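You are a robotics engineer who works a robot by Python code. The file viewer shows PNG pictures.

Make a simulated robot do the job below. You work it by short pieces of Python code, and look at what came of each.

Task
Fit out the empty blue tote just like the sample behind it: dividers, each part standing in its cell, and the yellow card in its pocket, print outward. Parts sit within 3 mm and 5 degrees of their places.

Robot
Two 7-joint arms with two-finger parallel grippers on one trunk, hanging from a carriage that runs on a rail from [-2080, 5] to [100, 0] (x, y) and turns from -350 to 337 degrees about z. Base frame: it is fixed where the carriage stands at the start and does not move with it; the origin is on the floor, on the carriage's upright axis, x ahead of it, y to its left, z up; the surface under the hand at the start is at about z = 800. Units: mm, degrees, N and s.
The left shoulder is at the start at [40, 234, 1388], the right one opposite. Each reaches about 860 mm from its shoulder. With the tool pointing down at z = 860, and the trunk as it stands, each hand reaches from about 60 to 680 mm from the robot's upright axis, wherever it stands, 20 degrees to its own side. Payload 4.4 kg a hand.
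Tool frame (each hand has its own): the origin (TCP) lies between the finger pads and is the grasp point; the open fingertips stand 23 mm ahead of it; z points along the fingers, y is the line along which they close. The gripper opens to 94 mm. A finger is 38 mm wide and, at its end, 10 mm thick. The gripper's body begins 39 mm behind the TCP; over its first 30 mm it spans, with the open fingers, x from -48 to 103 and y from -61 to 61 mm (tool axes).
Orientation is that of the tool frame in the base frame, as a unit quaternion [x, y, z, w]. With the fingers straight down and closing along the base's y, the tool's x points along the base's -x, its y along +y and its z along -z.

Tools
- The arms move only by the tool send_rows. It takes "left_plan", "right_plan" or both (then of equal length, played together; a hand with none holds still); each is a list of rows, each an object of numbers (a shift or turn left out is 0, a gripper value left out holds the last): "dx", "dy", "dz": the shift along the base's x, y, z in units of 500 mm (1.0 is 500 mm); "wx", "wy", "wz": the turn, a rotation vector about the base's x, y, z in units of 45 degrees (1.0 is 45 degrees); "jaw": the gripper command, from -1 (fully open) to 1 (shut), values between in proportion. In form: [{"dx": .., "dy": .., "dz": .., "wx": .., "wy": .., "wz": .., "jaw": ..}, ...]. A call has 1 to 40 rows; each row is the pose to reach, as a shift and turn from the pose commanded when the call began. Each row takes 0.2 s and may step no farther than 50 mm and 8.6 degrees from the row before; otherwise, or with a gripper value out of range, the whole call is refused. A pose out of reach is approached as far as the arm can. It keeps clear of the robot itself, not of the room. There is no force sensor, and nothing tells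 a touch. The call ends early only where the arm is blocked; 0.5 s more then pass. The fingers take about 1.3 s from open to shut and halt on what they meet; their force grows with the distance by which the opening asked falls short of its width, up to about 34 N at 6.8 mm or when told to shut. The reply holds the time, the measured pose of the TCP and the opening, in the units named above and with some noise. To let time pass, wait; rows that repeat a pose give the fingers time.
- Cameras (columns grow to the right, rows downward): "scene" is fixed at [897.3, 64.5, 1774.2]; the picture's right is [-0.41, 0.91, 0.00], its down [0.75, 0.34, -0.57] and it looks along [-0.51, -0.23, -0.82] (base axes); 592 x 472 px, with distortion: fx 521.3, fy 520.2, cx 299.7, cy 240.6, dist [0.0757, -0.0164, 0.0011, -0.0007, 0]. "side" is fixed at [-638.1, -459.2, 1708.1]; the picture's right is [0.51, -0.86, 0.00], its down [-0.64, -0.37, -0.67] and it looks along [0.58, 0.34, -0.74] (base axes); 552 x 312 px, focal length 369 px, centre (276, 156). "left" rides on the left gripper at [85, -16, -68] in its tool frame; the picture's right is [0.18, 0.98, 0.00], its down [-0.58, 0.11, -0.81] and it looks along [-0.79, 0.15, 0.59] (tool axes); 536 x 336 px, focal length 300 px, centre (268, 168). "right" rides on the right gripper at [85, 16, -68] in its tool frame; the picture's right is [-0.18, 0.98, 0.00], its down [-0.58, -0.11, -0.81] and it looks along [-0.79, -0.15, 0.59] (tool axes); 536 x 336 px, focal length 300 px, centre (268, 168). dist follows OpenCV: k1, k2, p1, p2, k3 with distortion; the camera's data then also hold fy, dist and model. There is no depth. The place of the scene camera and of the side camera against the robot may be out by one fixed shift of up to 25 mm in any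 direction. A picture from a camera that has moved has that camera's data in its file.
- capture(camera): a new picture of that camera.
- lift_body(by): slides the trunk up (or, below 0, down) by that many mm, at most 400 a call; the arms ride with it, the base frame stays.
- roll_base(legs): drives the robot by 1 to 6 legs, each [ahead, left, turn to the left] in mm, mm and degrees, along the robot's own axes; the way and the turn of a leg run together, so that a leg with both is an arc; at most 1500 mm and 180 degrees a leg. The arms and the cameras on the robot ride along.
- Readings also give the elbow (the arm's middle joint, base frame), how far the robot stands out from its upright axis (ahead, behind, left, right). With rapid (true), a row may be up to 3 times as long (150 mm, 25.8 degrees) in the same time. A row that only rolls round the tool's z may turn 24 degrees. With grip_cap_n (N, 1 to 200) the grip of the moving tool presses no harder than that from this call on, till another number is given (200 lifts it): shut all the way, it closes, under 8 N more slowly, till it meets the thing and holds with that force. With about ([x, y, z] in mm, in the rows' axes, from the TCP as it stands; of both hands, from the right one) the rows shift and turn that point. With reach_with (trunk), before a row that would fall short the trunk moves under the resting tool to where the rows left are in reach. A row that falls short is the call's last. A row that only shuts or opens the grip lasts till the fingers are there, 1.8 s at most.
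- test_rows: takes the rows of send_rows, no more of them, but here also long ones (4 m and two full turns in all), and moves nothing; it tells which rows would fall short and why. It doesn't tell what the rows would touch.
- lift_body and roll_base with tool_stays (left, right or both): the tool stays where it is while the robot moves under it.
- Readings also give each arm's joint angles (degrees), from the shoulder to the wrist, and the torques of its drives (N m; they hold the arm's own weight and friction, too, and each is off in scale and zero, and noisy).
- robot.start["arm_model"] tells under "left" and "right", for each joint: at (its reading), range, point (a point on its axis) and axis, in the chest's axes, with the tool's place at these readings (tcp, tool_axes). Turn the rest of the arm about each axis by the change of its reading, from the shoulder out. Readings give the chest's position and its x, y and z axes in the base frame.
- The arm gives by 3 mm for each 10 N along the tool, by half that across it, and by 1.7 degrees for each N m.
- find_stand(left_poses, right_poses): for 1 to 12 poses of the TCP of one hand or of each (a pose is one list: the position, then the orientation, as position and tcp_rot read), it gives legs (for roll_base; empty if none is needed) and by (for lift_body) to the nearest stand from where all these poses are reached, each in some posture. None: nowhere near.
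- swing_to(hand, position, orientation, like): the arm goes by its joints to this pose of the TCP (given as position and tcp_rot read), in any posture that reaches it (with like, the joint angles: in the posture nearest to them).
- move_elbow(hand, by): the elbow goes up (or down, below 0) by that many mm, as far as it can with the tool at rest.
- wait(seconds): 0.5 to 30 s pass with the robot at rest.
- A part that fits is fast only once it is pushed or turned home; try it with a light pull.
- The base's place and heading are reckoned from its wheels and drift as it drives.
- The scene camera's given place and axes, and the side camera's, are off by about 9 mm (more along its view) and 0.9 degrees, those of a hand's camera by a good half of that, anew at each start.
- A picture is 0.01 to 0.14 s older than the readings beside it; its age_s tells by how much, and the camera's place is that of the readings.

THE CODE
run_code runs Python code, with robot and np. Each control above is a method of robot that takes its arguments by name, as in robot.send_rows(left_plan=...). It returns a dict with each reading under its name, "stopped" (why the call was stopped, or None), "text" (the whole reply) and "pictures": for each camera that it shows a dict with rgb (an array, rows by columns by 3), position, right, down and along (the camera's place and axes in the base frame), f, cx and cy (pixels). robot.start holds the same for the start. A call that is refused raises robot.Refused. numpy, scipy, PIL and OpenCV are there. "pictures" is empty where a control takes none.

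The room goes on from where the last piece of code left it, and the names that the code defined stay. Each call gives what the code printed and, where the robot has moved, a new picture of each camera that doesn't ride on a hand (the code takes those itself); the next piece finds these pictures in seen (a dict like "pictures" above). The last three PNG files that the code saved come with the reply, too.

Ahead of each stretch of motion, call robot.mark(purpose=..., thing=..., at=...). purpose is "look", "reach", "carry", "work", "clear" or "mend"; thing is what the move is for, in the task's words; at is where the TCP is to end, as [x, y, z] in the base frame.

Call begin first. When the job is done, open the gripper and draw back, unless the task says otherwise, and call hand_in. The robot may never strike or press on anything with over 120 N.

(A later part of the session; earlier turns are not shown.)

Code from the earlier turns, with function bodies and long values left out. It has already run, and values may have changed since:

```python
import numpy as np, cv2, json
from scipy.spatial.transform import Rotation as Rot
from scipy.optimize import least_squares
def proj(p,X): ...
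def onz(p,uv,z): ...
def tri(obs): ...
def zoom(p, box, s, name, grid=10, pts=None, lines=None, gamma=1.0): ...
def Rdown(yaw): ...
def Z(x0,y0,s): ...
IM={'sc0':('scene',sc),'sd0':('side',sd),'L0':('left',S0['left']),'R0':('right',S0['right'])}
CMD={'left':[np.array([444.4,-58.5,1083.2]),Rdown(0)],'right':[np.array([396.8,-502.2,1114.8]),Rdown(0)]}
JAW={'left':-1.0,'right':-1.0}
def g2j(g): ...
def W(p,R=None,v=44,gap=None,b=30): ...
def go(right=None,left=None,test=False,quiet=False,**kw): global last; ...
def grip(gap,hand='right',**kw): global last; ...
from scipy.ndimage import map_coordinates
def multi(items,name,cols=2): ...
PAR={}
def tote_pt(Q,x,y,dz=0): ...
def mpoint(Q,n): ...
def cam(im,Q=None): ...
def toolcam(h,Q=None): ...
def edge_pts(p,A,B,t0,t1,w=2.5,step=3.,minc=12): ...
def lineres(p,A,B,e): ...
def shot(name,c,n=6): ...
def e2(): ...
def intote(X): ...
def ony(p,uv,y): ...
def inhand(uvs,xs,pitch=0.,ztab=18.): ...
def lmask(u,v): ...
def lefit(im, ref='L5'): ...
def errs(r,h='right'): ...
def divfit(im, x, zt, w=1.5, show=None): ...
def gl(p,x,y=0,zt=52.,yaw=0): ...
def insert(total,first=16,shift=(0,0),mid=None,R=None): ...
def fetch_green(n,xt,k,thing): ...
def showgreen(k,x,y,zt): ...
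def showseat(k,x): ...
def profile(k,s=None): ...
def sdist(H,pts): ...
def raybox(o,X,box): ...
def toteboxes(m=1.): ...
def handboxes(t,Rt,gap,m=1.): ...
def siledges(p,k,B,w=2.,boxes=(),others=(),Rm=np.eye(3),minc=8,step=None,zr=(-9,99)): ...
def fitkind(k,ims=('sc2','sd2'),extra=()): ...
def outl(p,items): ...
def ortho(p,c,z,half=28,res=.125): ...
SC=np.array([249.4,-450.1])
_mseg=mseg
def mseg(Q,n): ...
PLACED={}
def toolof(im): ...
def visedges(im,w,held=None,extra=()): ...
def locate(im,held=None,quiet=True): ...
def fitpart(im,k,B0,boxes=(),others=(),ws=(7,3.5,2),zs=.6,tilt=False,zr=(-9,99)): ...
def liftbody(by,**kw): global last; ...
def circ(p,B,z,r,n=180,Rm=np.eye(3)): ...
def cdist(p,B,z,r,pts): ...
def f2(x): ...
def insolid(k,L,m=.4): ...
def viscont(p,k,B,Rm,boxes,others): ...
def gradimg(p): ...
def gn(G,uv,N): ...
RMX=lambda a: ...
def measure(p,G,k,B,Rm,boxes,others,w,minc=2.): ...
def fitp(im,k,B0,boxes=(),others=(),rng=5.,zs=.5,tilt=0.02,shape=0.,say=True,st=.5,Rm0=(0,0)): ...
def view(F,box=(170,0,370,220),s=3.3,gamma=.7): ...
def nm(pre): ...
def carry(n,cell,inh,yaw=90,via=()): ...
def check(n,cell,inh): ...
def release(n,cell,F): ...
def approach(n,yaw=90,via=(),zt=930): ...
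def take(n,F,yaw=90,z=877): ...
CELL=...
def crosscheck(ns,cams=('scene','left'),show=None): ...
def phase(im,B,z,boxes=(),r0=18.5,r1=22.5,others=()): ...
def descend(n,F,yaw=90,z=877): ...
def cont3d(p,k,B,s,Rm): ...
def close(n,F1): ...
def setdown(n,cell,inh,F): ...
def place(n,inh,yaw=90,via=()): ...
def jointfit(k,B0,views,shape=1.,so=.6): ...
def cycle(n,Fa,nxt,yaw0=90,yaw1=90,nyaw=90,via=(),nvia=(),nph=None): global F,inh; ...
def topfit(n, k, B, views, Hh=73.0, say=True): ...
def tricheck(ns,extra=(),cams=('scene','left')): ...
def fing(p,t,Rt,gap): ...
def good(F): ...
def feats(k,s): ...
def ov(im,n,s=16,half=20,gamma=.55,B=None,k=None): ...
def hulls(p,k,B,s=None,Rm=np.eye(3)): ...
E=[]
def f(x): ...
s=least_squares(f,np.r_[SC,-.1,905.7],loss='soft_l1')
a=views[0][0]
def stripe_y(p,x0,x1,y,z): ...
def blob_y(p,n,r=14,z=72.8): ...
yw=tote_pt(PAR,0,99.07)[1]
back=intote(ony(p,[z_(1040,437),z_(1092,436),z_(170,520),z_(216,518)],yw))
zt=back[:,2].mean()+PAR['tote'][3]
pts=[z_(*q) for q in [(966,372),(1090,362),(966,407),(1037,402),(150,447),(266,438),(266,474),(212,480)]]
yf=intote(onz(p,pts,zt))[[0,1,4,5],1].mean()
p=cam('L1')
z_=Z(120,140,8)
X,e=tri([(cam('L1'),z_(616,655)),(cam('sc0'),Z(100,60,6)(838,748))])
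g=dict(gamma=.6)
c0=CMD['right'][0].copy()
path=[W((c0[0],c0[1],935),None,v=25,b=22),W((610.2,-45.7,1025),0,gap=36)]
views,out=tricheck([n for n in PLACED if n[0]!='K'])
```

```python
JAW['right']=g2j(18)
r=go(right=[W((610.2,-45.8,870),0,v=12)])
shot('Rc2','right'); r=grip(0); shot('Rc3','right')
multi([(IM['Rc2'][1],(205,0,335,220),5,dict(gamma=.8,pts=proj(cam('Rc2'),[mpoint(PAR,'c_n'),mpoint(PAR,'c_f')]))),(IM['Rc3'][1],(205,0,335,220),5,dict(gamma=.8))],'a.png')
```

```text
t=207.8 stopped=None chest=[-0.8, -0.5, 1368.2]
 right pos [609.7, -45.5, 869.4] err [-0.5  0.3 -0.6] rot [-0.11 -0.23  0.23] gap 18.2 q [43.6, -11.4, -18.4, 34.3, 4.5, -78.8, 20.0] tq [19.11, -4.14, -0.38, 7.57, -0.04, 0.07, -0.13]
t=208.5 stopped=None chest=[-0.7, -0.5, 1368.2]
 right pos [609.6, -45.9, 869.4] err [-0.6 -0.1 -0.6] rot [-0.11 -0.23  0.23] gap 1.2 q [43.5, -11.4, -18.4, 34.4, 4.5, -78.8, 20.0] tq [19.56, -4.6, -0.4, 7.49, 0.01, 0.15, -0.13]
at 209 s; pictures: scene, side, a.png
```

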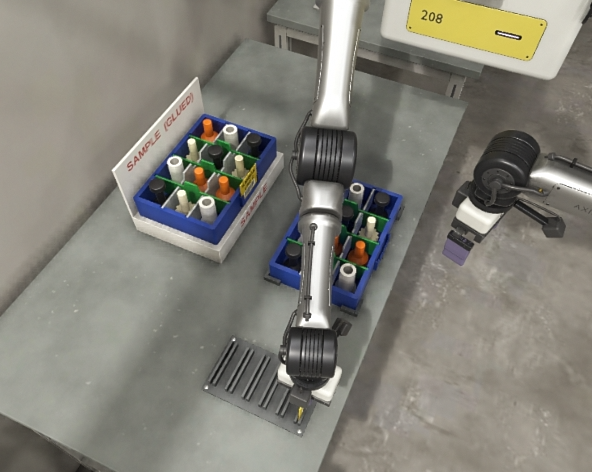

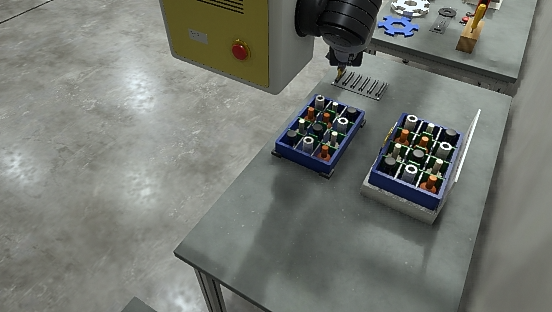

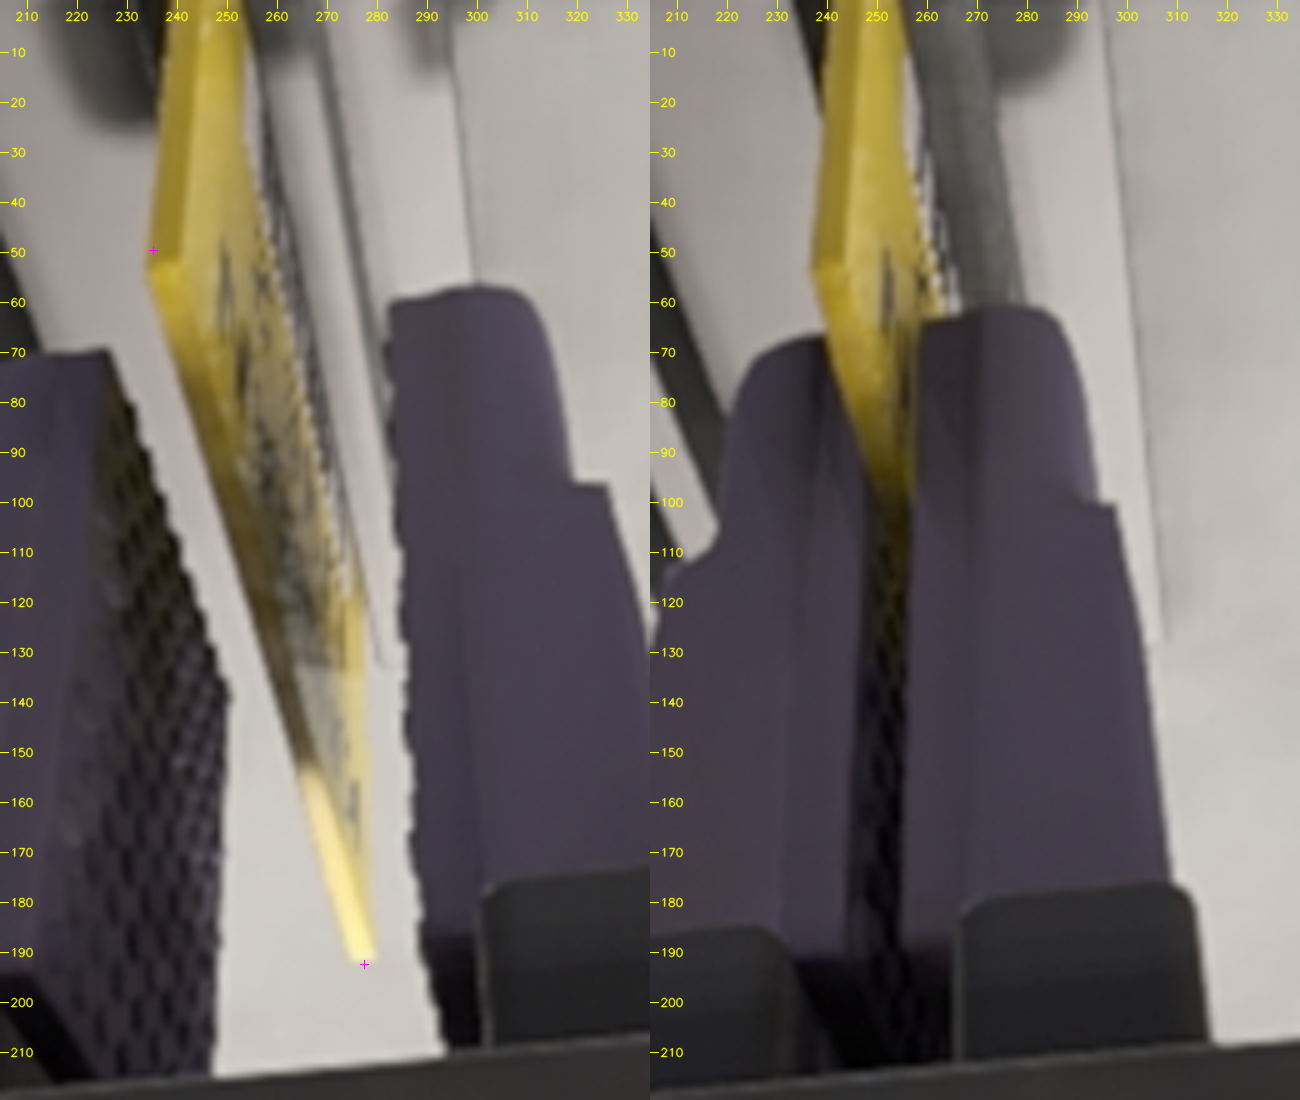

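```python
tc=toolcam('right')
s=least_squares(lambda x:np.r_[(proj(tc,[x[:3]+[x[3],0,0],x[:3]-[x[3],0,0]])-[(237.3,52.5),(277.3,191.7)]).ravel()/.4,(x[2]-5.3)/.6],[0,0,5,36]); print('card in tool',s.x.round(2))
tg=tote_pt(PAR,0.3,101.3); c0=CMD['right'][0].copy(); x_=tg[0]+s.x[0]
path=[W((c0[0],c0[1],942),None,v=22,b=28),W((x_,tg[1]+.5,942),-0.2,b=9),W((x_,tg[1]+.5,925),-0.2,v=12)]
go(right=path,test=True)
robot.mark(purpose='carry',thing='yellow card',at=[250,-29,884])
r=go(right=path); print(r['right_elbow'])
for n_,c in (('Rc4','right'),('Lc4','left'),('scc4','scene')): shot(n_,c)
t,Rt=locate('Rc4'); print(np.degrees((Rot.from_matrix(Rt)*Rdown(0).inv()).as_rotvec()).round(2)); locate('Lc4')
def pocketlines(p):
    L=[]
    for s_ in(-1,1): L.append(proj(p,[tote_pt(PAR,.3+s_*a,b,-9.6) for a,b in[(42,99.07),(42,107),(31.7,107),(31.7,103.2),(37.5,103.2),(37.5,99.07)]]))
    A,B=mseg(PAR,'oyp'); L.append(proj(p,np.linspace(A*.65+B*.35,B,6)))
    return L
zoom(IM['Rc4'][1],(0,0,536,240),2.6,'a.png',gamma=.7,grid=20,lines=pocketlines(cam('Rc4')))
multi([(IM['Lc4'][1],(185,70,285,170),7,dict(gamma=.7,lines=pocketlines(cam('Lc4')))),(IM['scc4'][1],(355,200,415,275),9,dict(gamma=.7,lines=pocketlines(cam('scc4'))))],'b.png')
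```

```text
card in tool [-0.94 -0.81  5.3  35.57]
14 rows: every row is in reach
t=211.7 stopped=None chest=[-0.2, -0.6, 1368.4]
 right pos [248.6, -27.5, 925.0] err [-0.9  1.   0. ] rot [-0.11 -0.23  0.43] gap 1.1 q [-11.6, -1.4, -37.9, 120.1, -9.2, -111.4, 33.6] tq [3.2, -5.75, -1.77, 7.38, 0.04, 0.17, -0.13]
[-10.0, -205.0, 995.6]
  Rc4: 11 edges, rms 0.40 px, tool in tote [ -1.  101.9  69.1] tilt [  0.2  -0.3 -90.1]
[-0.04 -0.33 -0.12]
  Lc4: 6 edges, rms 0.10 px, tool in tote [ 60.7 250.4 209.4] tilt [ -0.2  -0.2 162.2]
at 212 s; pictures: scene, side, a.png, b.png
```

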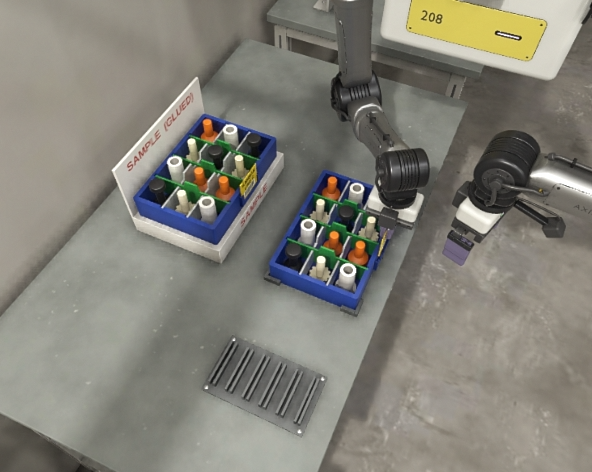

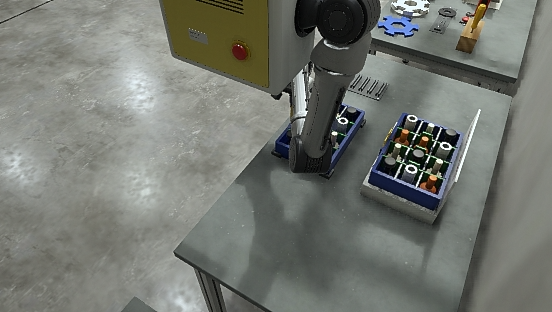

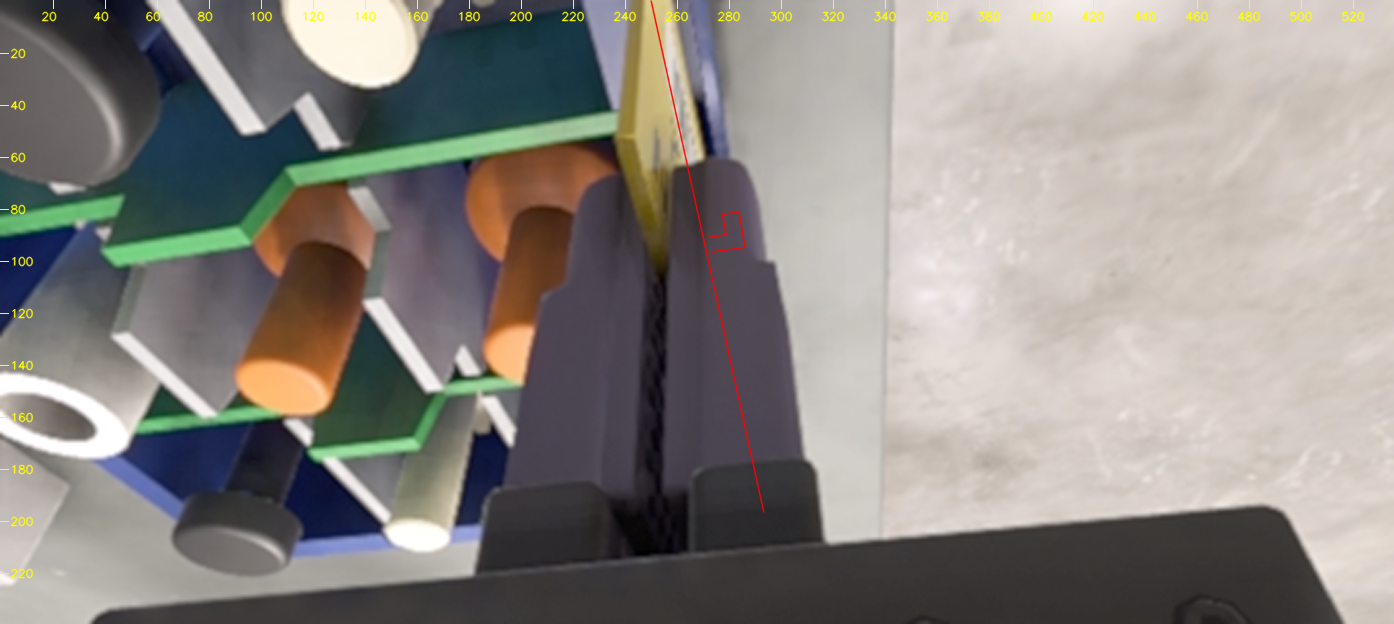

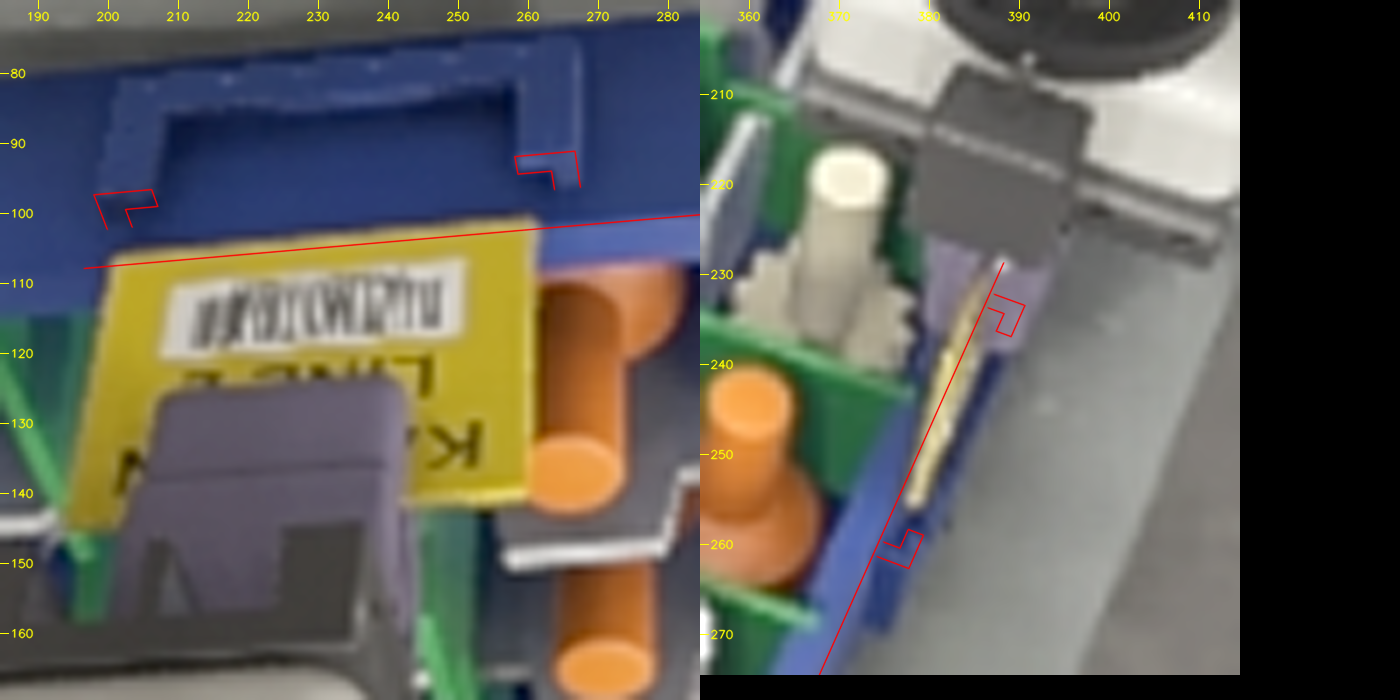

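```python
q=intote(ony(cam('Lc4'),[(200.7,106.2),(261.3,100.5)],tote_pt(PAR,0,102.7)[1])); print(q.round(1))
print(intote(tri([(cam('Lc4'),(261.3,100.5)),(cam('scc4'),(378.3,255.6))])[0]).round(1))
c0=CMD['right'][0].copy(); dx=float(np.clip(0.3-q[:,0].mean(),-1,1))*.5
robot.mark(purpose='work',thing='yellow card',at=[250,-29.5,884])
r=go(right=[W(c0+[dx,-0.2,-6],None,v=5,b=1),W(c0+[dx,-1.1,-10],None,v=3,b=1),W(c0+[dx,-1.1,-22],None,v=4)])
for n_,c in (('Rc5','right'),('Lc5','left')): shot(n_,c)
t,Rt=locate('Rc5'); locate('Lc5')
multi([(IM['Lc5'][1],(185,70,285,170),7,dict(gamma=.7,lines=pocketlines(cam('Lc5')))),(IM['Rc5'][1],(205,0,305,100),7,dict(gamma=.8,pts=[(240.2,52.8)]))],'b.png')
```

```text
[[-38.  102.6   1.8]
 [ 35.5 102.8   1.3]]
[ 35.1 104.    3.9]
t=213.1 stopped=None chest=[-0.3, -0.6, 1368.4]
 right pos [247.6, -28.9, 901.7] err [-2.4  0.7 -1.3] rot [-0.11 -0.23  0.43] gap 1.1 q [-12.3, -0.6, -37.1, 117.0, -8.5, -107.3, 33.7] tq [2.36, -4.84, -1.78, 7.89, 0.0, 0.2, -0.1]
  Rc5: 5 edges, rms 0.27 px, tool in tote [ -2.7 101.4  47.7] tilt [  0.   -0.4 -89.9]
  Lc5: 6 edges, rms 0.09 px, tool in tote [ 60.6 249.8 209.4] tilt [ -0.2  -0.1 162.2]
at 213 s; pictures: scene, side, b.png
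```

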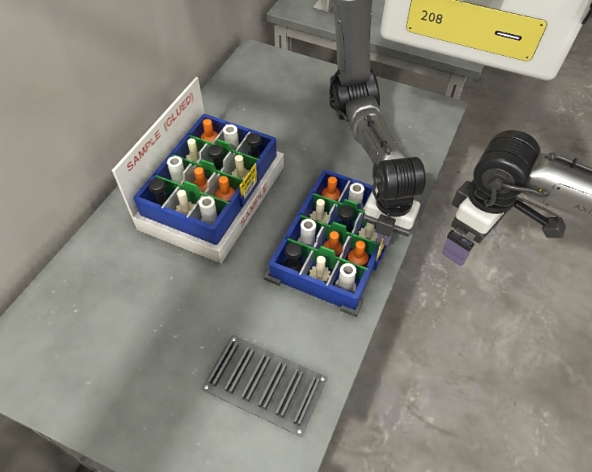

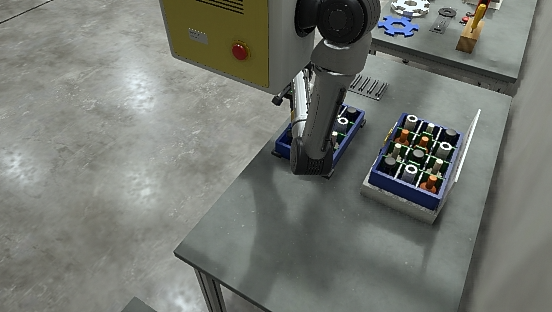

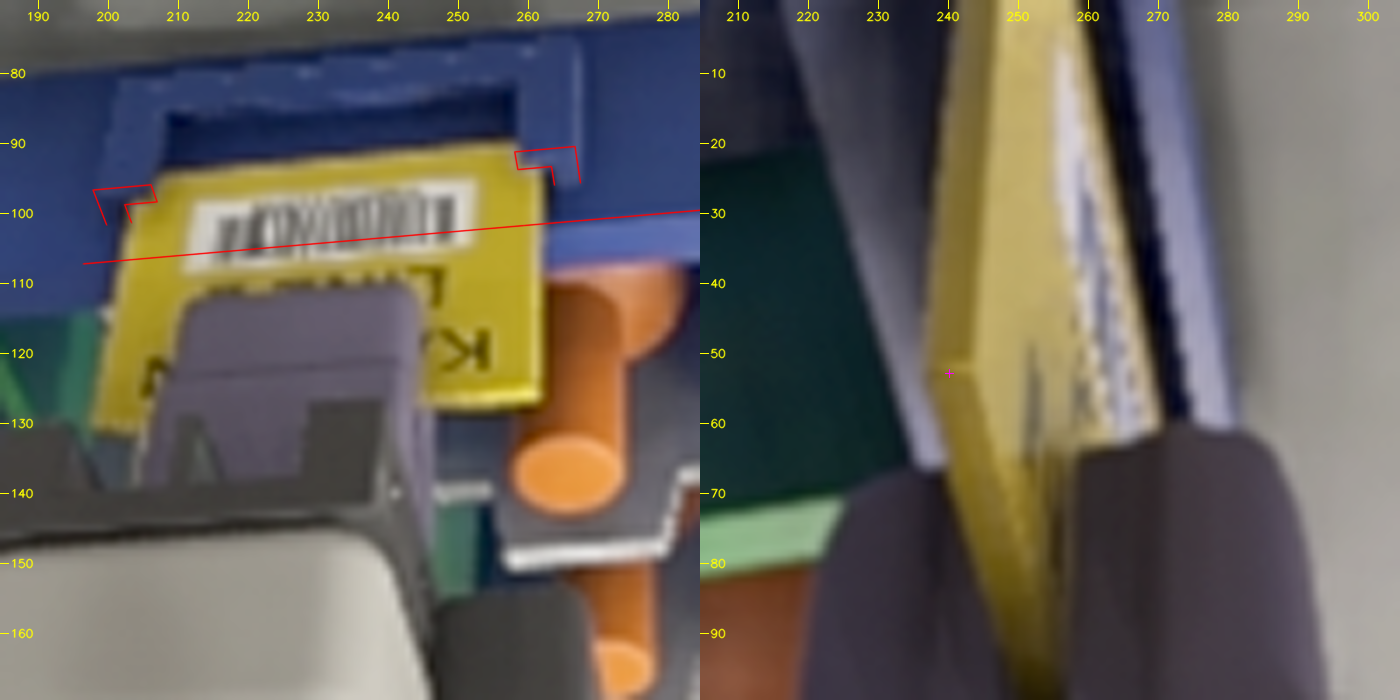

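```python
c0=CMD['right'][0].copy()
r=go(right=[W(c0+[0.9,-0.2,-20.5],None,v=5)])
for n_,c in (('Rc6','right'),('Lc6','left')): shot(n_,c)
t,Rt=locate('Rc6'); locate('Lc6')
multi([(IM['Lc6'][1],(185,60,285,160),7,dict(gamma=.7,lines=pocketlines(cam('Lc6')))),(IM['Rc6'][1],(205,0,305,100),7,dict(gamma=.8,pts=[(240.2,52.8)]))],'b.png')
```

```text
t=214.4 stopped=None chest=[-0.2, -0.7, 1368.6]
 right pos [249.3, -30.3, 882.4] err [-1.6 -0.5 -0.1] rot [-0.11 -0.23  0.43] gap 1.1 q [-12.5, -0.2, -36.6, 114.0, -8.1, -103.8, 33.8] tq [1.37, -3.87, -1.33, 5.13, -0.07, 0.57, -0.13]
  Rc6: 1 edges, rms 0.02 px, tool in tote [ -0.4 100.4  27. ] tilt [  0.1  -0.3 -89.9]
  Lc6: 4 edges, rms 0.13 px, tool in tote [ 60.7 249.7 209.5] tilt [ -0.2  -0.1 162.2]
at 214 s; pictures: scene, side, b.png
```

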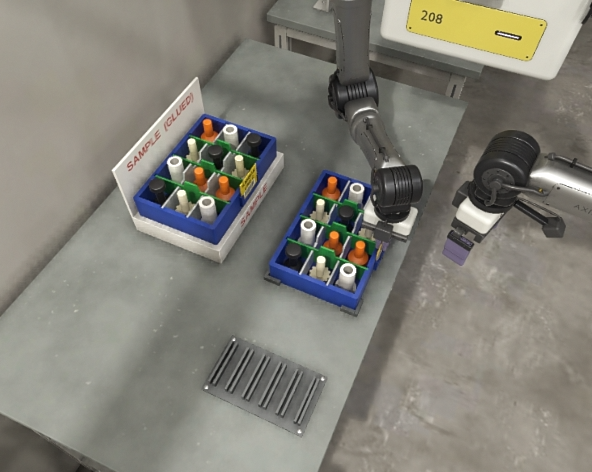

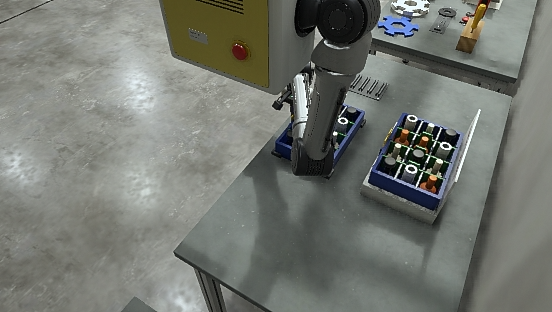

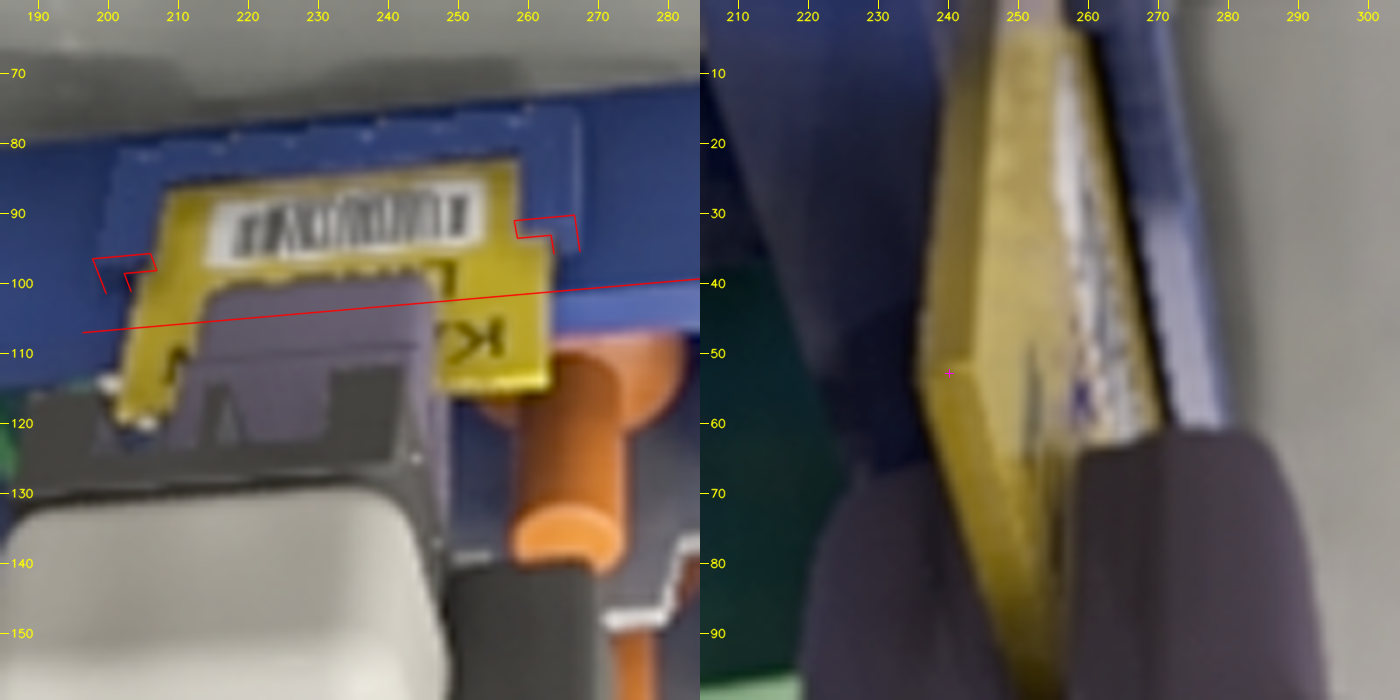

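```python
print(CMD, JAW)
try:
    r=go(right=[W([249.3,-30.3,935],None),W([400,-120,1010],None,gap=94)],test=True)
    print(r if isinstance(r,str) else (r.get('text') if isinstance(r,dict) else r))
except Exception as e:
    import traceback; traceback.print_exc()
```

```text
{'left': [array([ 310.,  120., 1065.]), Rotation.from_matrix(array([[ 0.30901699,  0.95105652,  0.        ],
                            [ 0.95105652, -0.30901699,  0.        ],
                            [ 0.        ,  0.        , -1.        ]]))], 'right': [array([250.92663889, -29.81269619, 882.5       ]), Rotation.from_matrix(array([[-0.99999391,  0.00349065,  0.        ],
                            [ 0.00349065,  0.99999391,  0.        ],
                            [ 0.        ,  0.        , -1.        ]]))]} {'left': -1.0, 'right': 1.0}
8 rows: right hand would fall short: row 4, 5, 6, 7, 8 (row 4: the arm would meet the robot's body; short by 31.0 mm and 0.0 degrees; another posture of the arm reaches the last pose; with reach_with the robot looks for a place from which the rows are in reach)
right hand would fall short: row 4, 5, 6, 7, 8 (row 4: the arm would meet the robot's body; short by 31.0 mm and 0.0 degrees; another posture of the arm reaches the last pose; with reach_with the robot looks for a place from which the rows are in reach)
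at 214 s; pictures: scene, side
```

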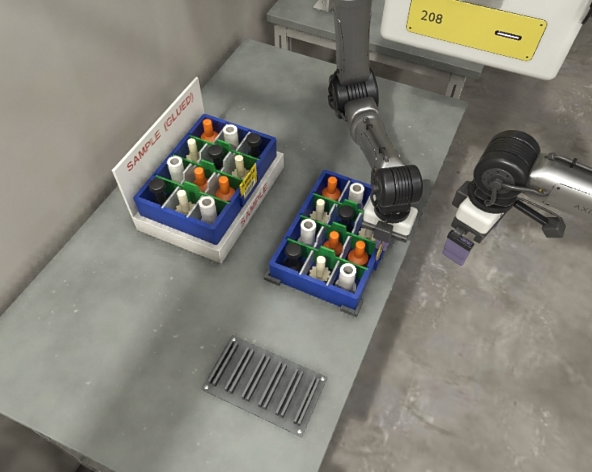

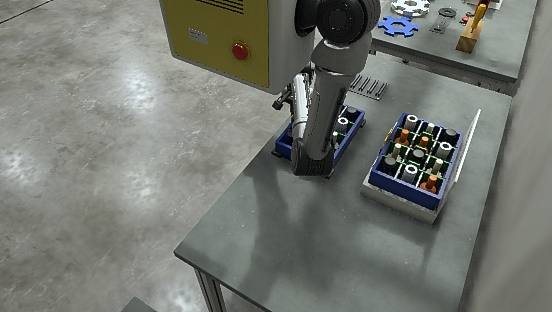

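```python
print(last['text'])
p0=CMD['right'][0]
for path in ([W(p0+[0,0,25])],[W(p0+[0,0,35])],[W(p0+[0,0,45])],
             [W(p0+[0,0,35]),W(p0+[60,0,60]),W([420,-60,1000],gap=94)],
             [W(p0+[0,0,35]),W(p0+[60,-30,60]),W([420,-200,1000],gap=94)],
             [W(p0+[0,0,35]),W(p0+[60,-30,60]),W([400,-330,1000],gap=94)],
             ):
    print([w['p'].round() for w in path]); go(right=path,test=True)
```

```text
clock: 214.4
left_position: [311.5, 119.8, 1064.6]
left_tcp_rot: [0.808, 0.589, 0.002, 0.001]
left_finger_gap: 93.9
left_joint angles: [65.7, 39.1, -93.4, 135.5, 63.3, -90.5, -11.0]
left_joint torques: [18.68, 1.12, 6.25, 2.05, -0.11, -0.03, 0.03]
left_elbow: [325.2, 447.1, 1236.9]
right_position: [249.3, -30.3, 882.4]
right_tcp_rot: [-0.002, 1.0, -0.001, 0.002]
right_finger_gap: 1.1
right_joint angles: [-12.5, -0.2, -36.6, 114.0, -8.1, -103.8, 33.8]
right_joint torques: [1.37, -3.87, -1.33, 5.13, -0.07, 0.57, -0.13]
right_elbow: [-17.9, -212.0, 997.8]
right joints allow a turn about the tool's z of: [30.0, -310.0]
trunk travel left (down, up): [-505.0, 265.0]
robot x, y, heading: [-2.3, 0.5, 0.1]
stands out: [400.0, 94.0, 513.0, 303.0]
chest position: [-0.2, -0.7, 1368.6]
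chest axes: [[1.0, 0.0, 0.0], [0.0, 1.0, -0.0001], [0.0, 0.0001, 1.0]]
[array([251., -30., 908.])]
2 rows: every row is in reach
[array([251., -30., 918.])]
3 rows: every row is in reach
[array([251., -30., 928.])]
3 rows: every row is in reach
[array([251., -30., 918.]), array([311., -30., 942.]), array([ 420.,  -60., 1000.])]
8 rows: every row is in reach
[array([251., -30., 918.]), array([311., -60., 942.]), array([ 420., -200., 1000.])]
9 rows: right hand would fall short: row 5, 6, 7, 8, 9 (row 5: the arm would meet the robot's body; short by 42.0 mm and 0.0 degrees; another posture of the arm reaches the last pose; with reach_with the robot looks for a place from which the rows are in reach)
[array([251., -30., 918.]), array([311., -60., 942.]), array([ 400., -330., 1000.])]
11 rows: right hand would fall short: row 5, 6, 7, 8, 9, 10, 11 (row 5: the arm would meet the robot's body; short by 37.0 mm and 0.0 degrees; another posture of the arm reaches the last pose; with reach_with the robot looks for a place from which the rows are in reach)
at 214 s; pictures: scene, side
```

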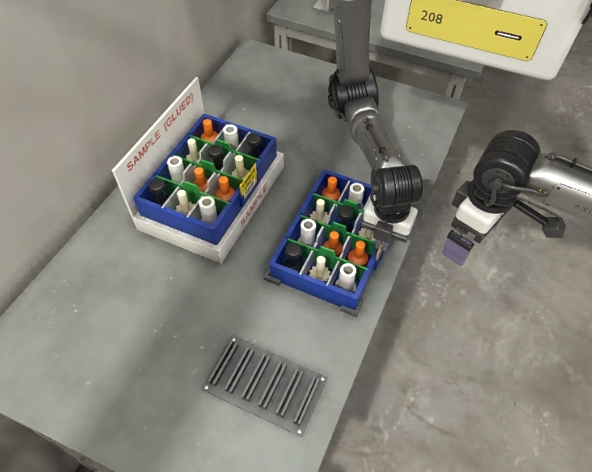

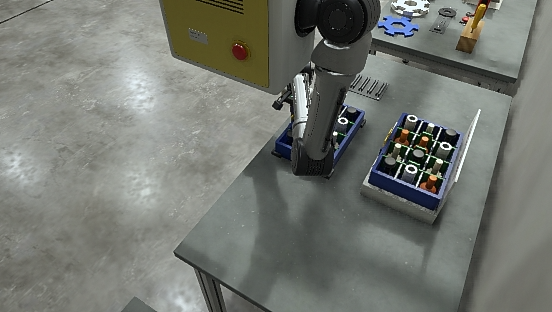

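```python
p0=CMD['right'][0].copy()
path=[W(p0+[0,0,38],v=25,b=8),W(p0+[25,0,66],v=20,gap=94)]
t=go(right=path,test=True)
if 'every row is in reach' in t['text']:
    robot.mark(purpose='clear',thing='yellow card',at=[float(v) for v in (p0+[25,0,166]).round()])
    grip(16)
    shot('rel_l','left',1) if False else None
    go(right=path)
    liftbody(100)
```

```text
5 rows: every row is in reach
t=215.2 stopped=None chest=[-0.2, -0.6, 1368.3]
 right pos [249.2, -29.8, 881.6] err [-1.7  0.  -0.9] rot [-0.23 -0.23 -0.26] gap 16.3 q [-12.6, -0.3, -36.4, 113.7, -8.2, -103.5, 34.2] tq [2.01, -4.73, -1.98, 8.09, -0.06, 0.19, -0.12]
t=216.7 stopped=None chest=[-0.3, -0.7, 1368.8]
 right pos [273.8, -29.7, 948.1] err [-2.1  0.1 -0.4] rot [ 0.    0.   -0.03] gap 75.8 q [-9.8, -6.5, -33.1, 120.2, -11.8, -114.9, 27.2] tq [3.65, -5.86, -1.97, 7.74, 0.07, 0.07, -0.18]
t=218.5 stopped=None chest=[0.5, 0.7, 1468.6]
 right pos [274.1, -29.9, 1044.9] err [-1.8 -0.1 -3.6] rot [0.   0.   0.09] gap 93.8 q [-9.8, -6.3, -33.2, 120.3, -11.6, -114.9, 27.4] tq [4.15, -6.45, -2.44, 7.59, -0.11, 0.08, -0.19]
 left pos [311.3, 120.6, 1163.9] err [ 1.3  0.6 -1.1] rot [ 0.04 -0.25  0.18] gap 93.9 q [65.6, 39.2, -93.6, 135.4, 63.1, -90.3, -11.0] tq [19.91, 1.31, 6.28, 2.81, 0.12, -0.21, 0.06]
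at 219 s; pictures: scene, side
```

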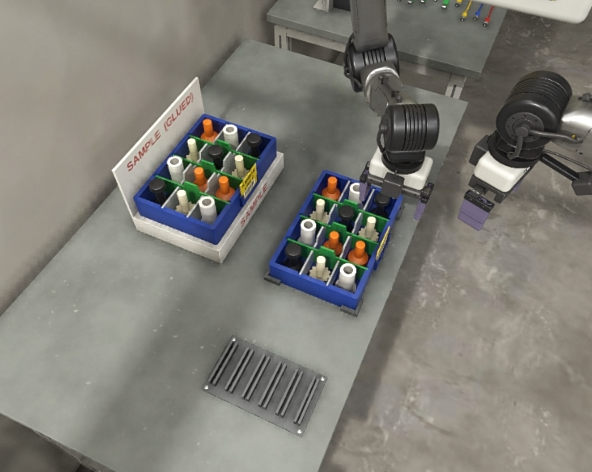

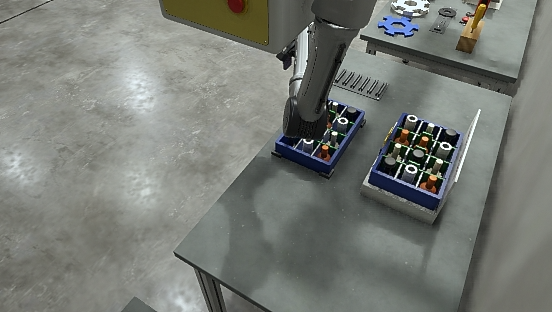

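```python
shot('fin_s','scene',8); shot('fin_l','left',6); shot('fin_r','right',6); shot('fin_d','side',6)
from PIL import Image
multi([(IM['fin_s'][1] if False else cam('fin_s'),(125,100,295,260),5,{}),(cam('fin_s'),(255,160,425,320),5,{})],'f1.png',2)
multi([(cam('fin_l'),(0,0,536,336),2,{})],'f2.png',1)
multi([(cam('fin_r'),(0,0,536,336),2,{})],'f3.png',1)
```

```text
at 219 s; pictures: f1.png, f2.png, f3.png
```

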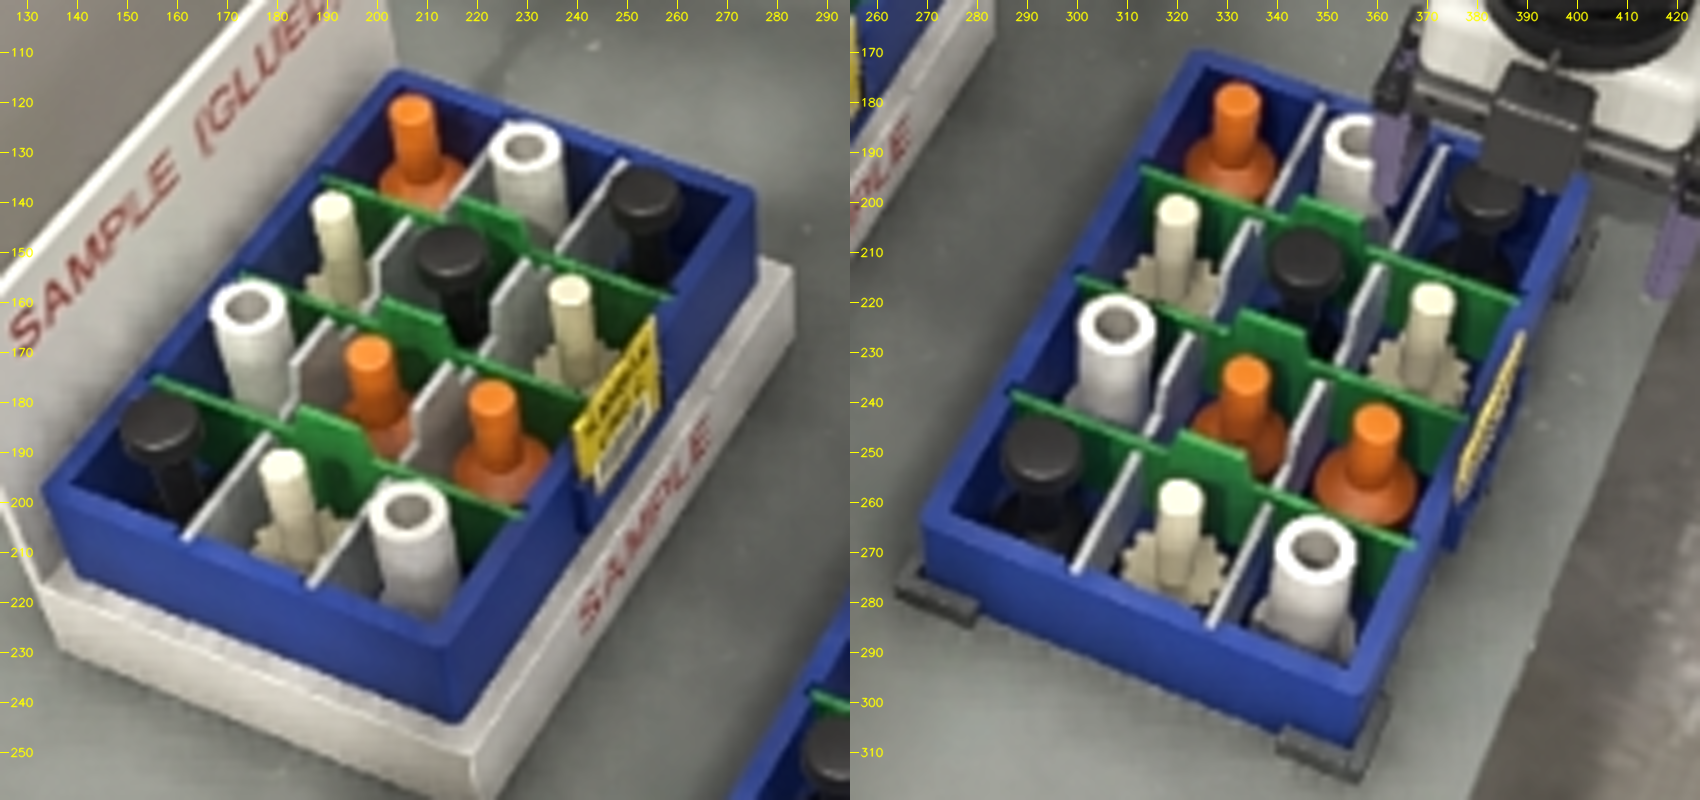

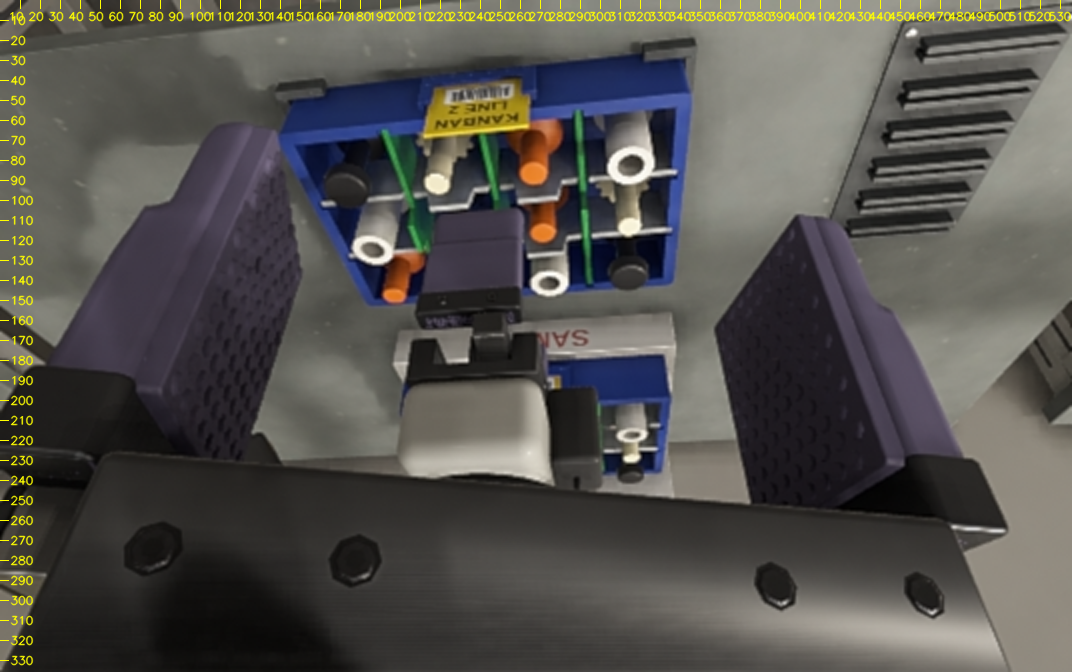

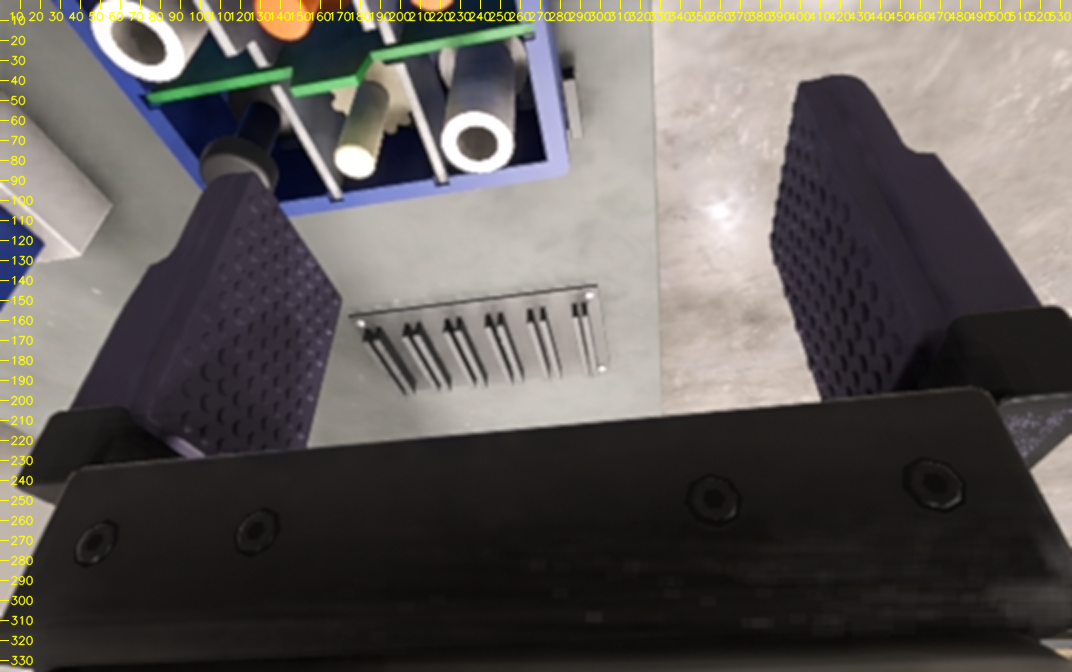

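```python
try:
    views,out=tricheck(list(PLACED))
except Exception as e:
    import traceback; traceback.print_exc()
try:
    locate('fin_l')
except Exception as e: print(e)
c=cam('fin_l')
multi([(c,(195,20,285,85),10,{}),(c,(195,20,285,85),10,dict(lines=pocketlines(c)))],'f4.png',2)
```

```text
W2 off [-0.  -0.3] height 75.6 r [15.9 16.7] [104, 102]
W1 off [0.8 2.3] height 75.6 r [16.2 17.1] [103, 91]
Y1 off [0.  1.2] height 76.5 r [8.4 9.1] [46, 37]
O1 off [1.4 2.1] height 75.1 r [ 9.5 10.3] [46, 29]
Y2 off [1.7 1.3] height 73.2 r [9.2 8.6] [46, 0]
O2 off [1.1 0.5] height 75.1 r [ 9.4 10.4] [46, 46]
K1 off [-0.1 -3.7] height 70.4 r [19.1 17.4] [28, 46]
W3 off [ 1.4 -0.4] height 76.7 r [15.7 16.6] [35, 106]
O3 off [0.3 0.1] height 73.7 r [10.2 10.9] [46, 46]
K3 off [1.8 0.6] height 73.4 r [17.3 16.7] [39, 0]
K2 off [-3.4 -6.8] height 67.2 r [17.9 17.2] [18, 34]
Y3 off [ 0.5 -0.8] height 75.7 r [8.7 9.3] [46, 46]
  fin_l: 7 edges, rms 0.13 px, tool in tote [ 60.1 249.  307.9] tilt [ -0.3   0.1 162.3]
at 219 s; pictures: f4.png
```

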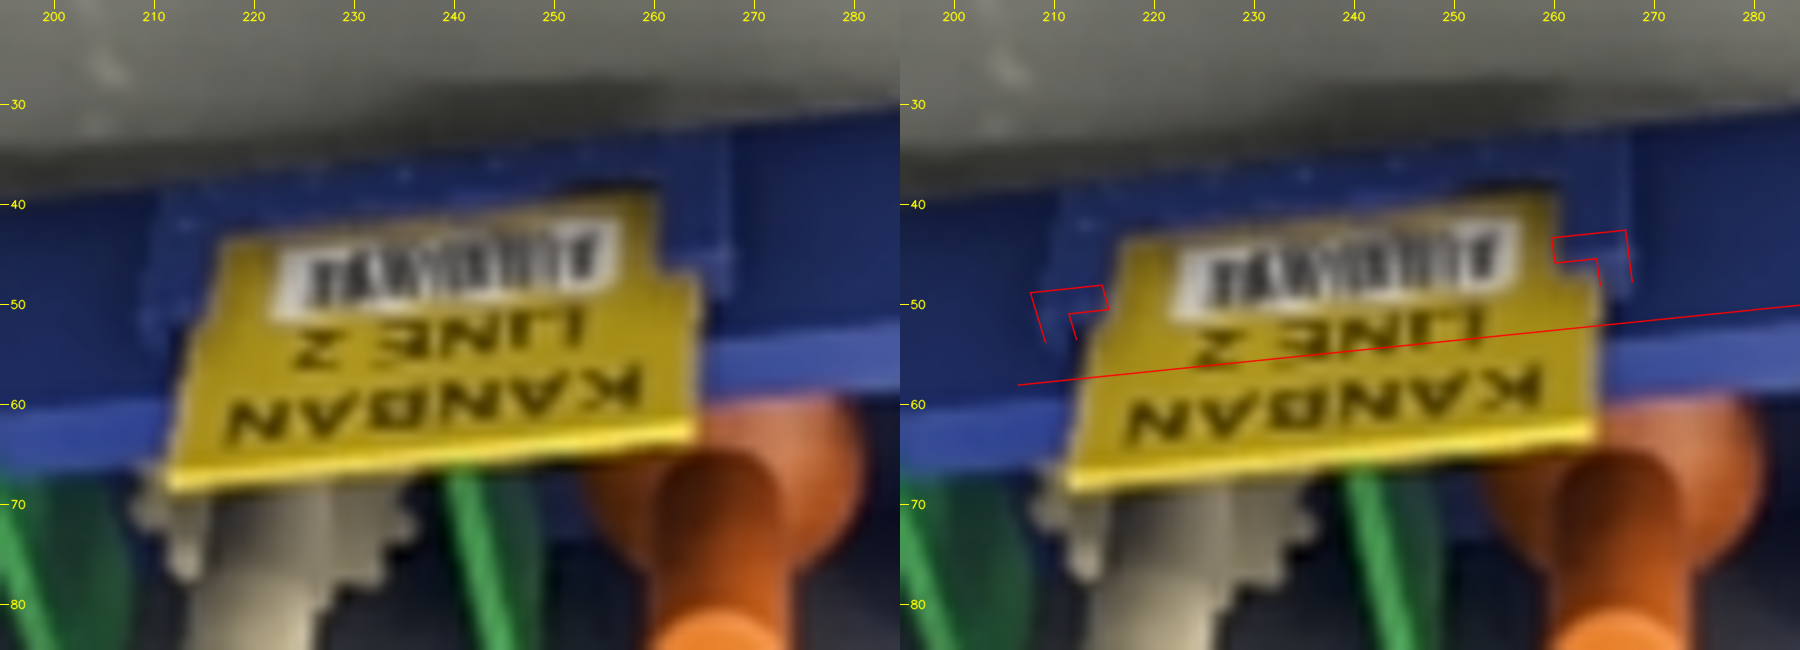

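```python
print(list(IM)[-25:])
print({n:CELL[n] for n in CELL})
items=[]
for im in ('fin_s','fin_l'):
    for n in ('K1','K2','K3'):
        items.append(ov(im,n))
multi(items,'f5.png',3)
```

```text
['sc111', 'L112', 'R113', 'R114', 'R115', 'R116', 'R117', 'Rc1', 'sc118', 'L119', 'Rc2', 'Rc3', 'Rc4', 'Lc4', 'scc4', 'Rc5', 'Lc5', 'Rc6', 'Lc6', 'fin_s', 'fin_l', 'fin_r', 'fin_d', 'sc120', 'L121']
{'W2': (105.3, 60.6), 'W1': (35.15, -60.6), 'Y1': (105.3, 0), 'O1': (35.15, 0), 'Y2': (-35.15, -60.6), 'O2': (35.15, 60.6), 'K1': (105.3, -60.6), 'W3': (-105.3, 0), 'K2': (-105.3, 60.6), 'K3': (-35.15, 0), 'O3': (-105.3, -60.6), 'Y3': (-35.15, 60.6)}
at 219 s; pictures: f5.png
```

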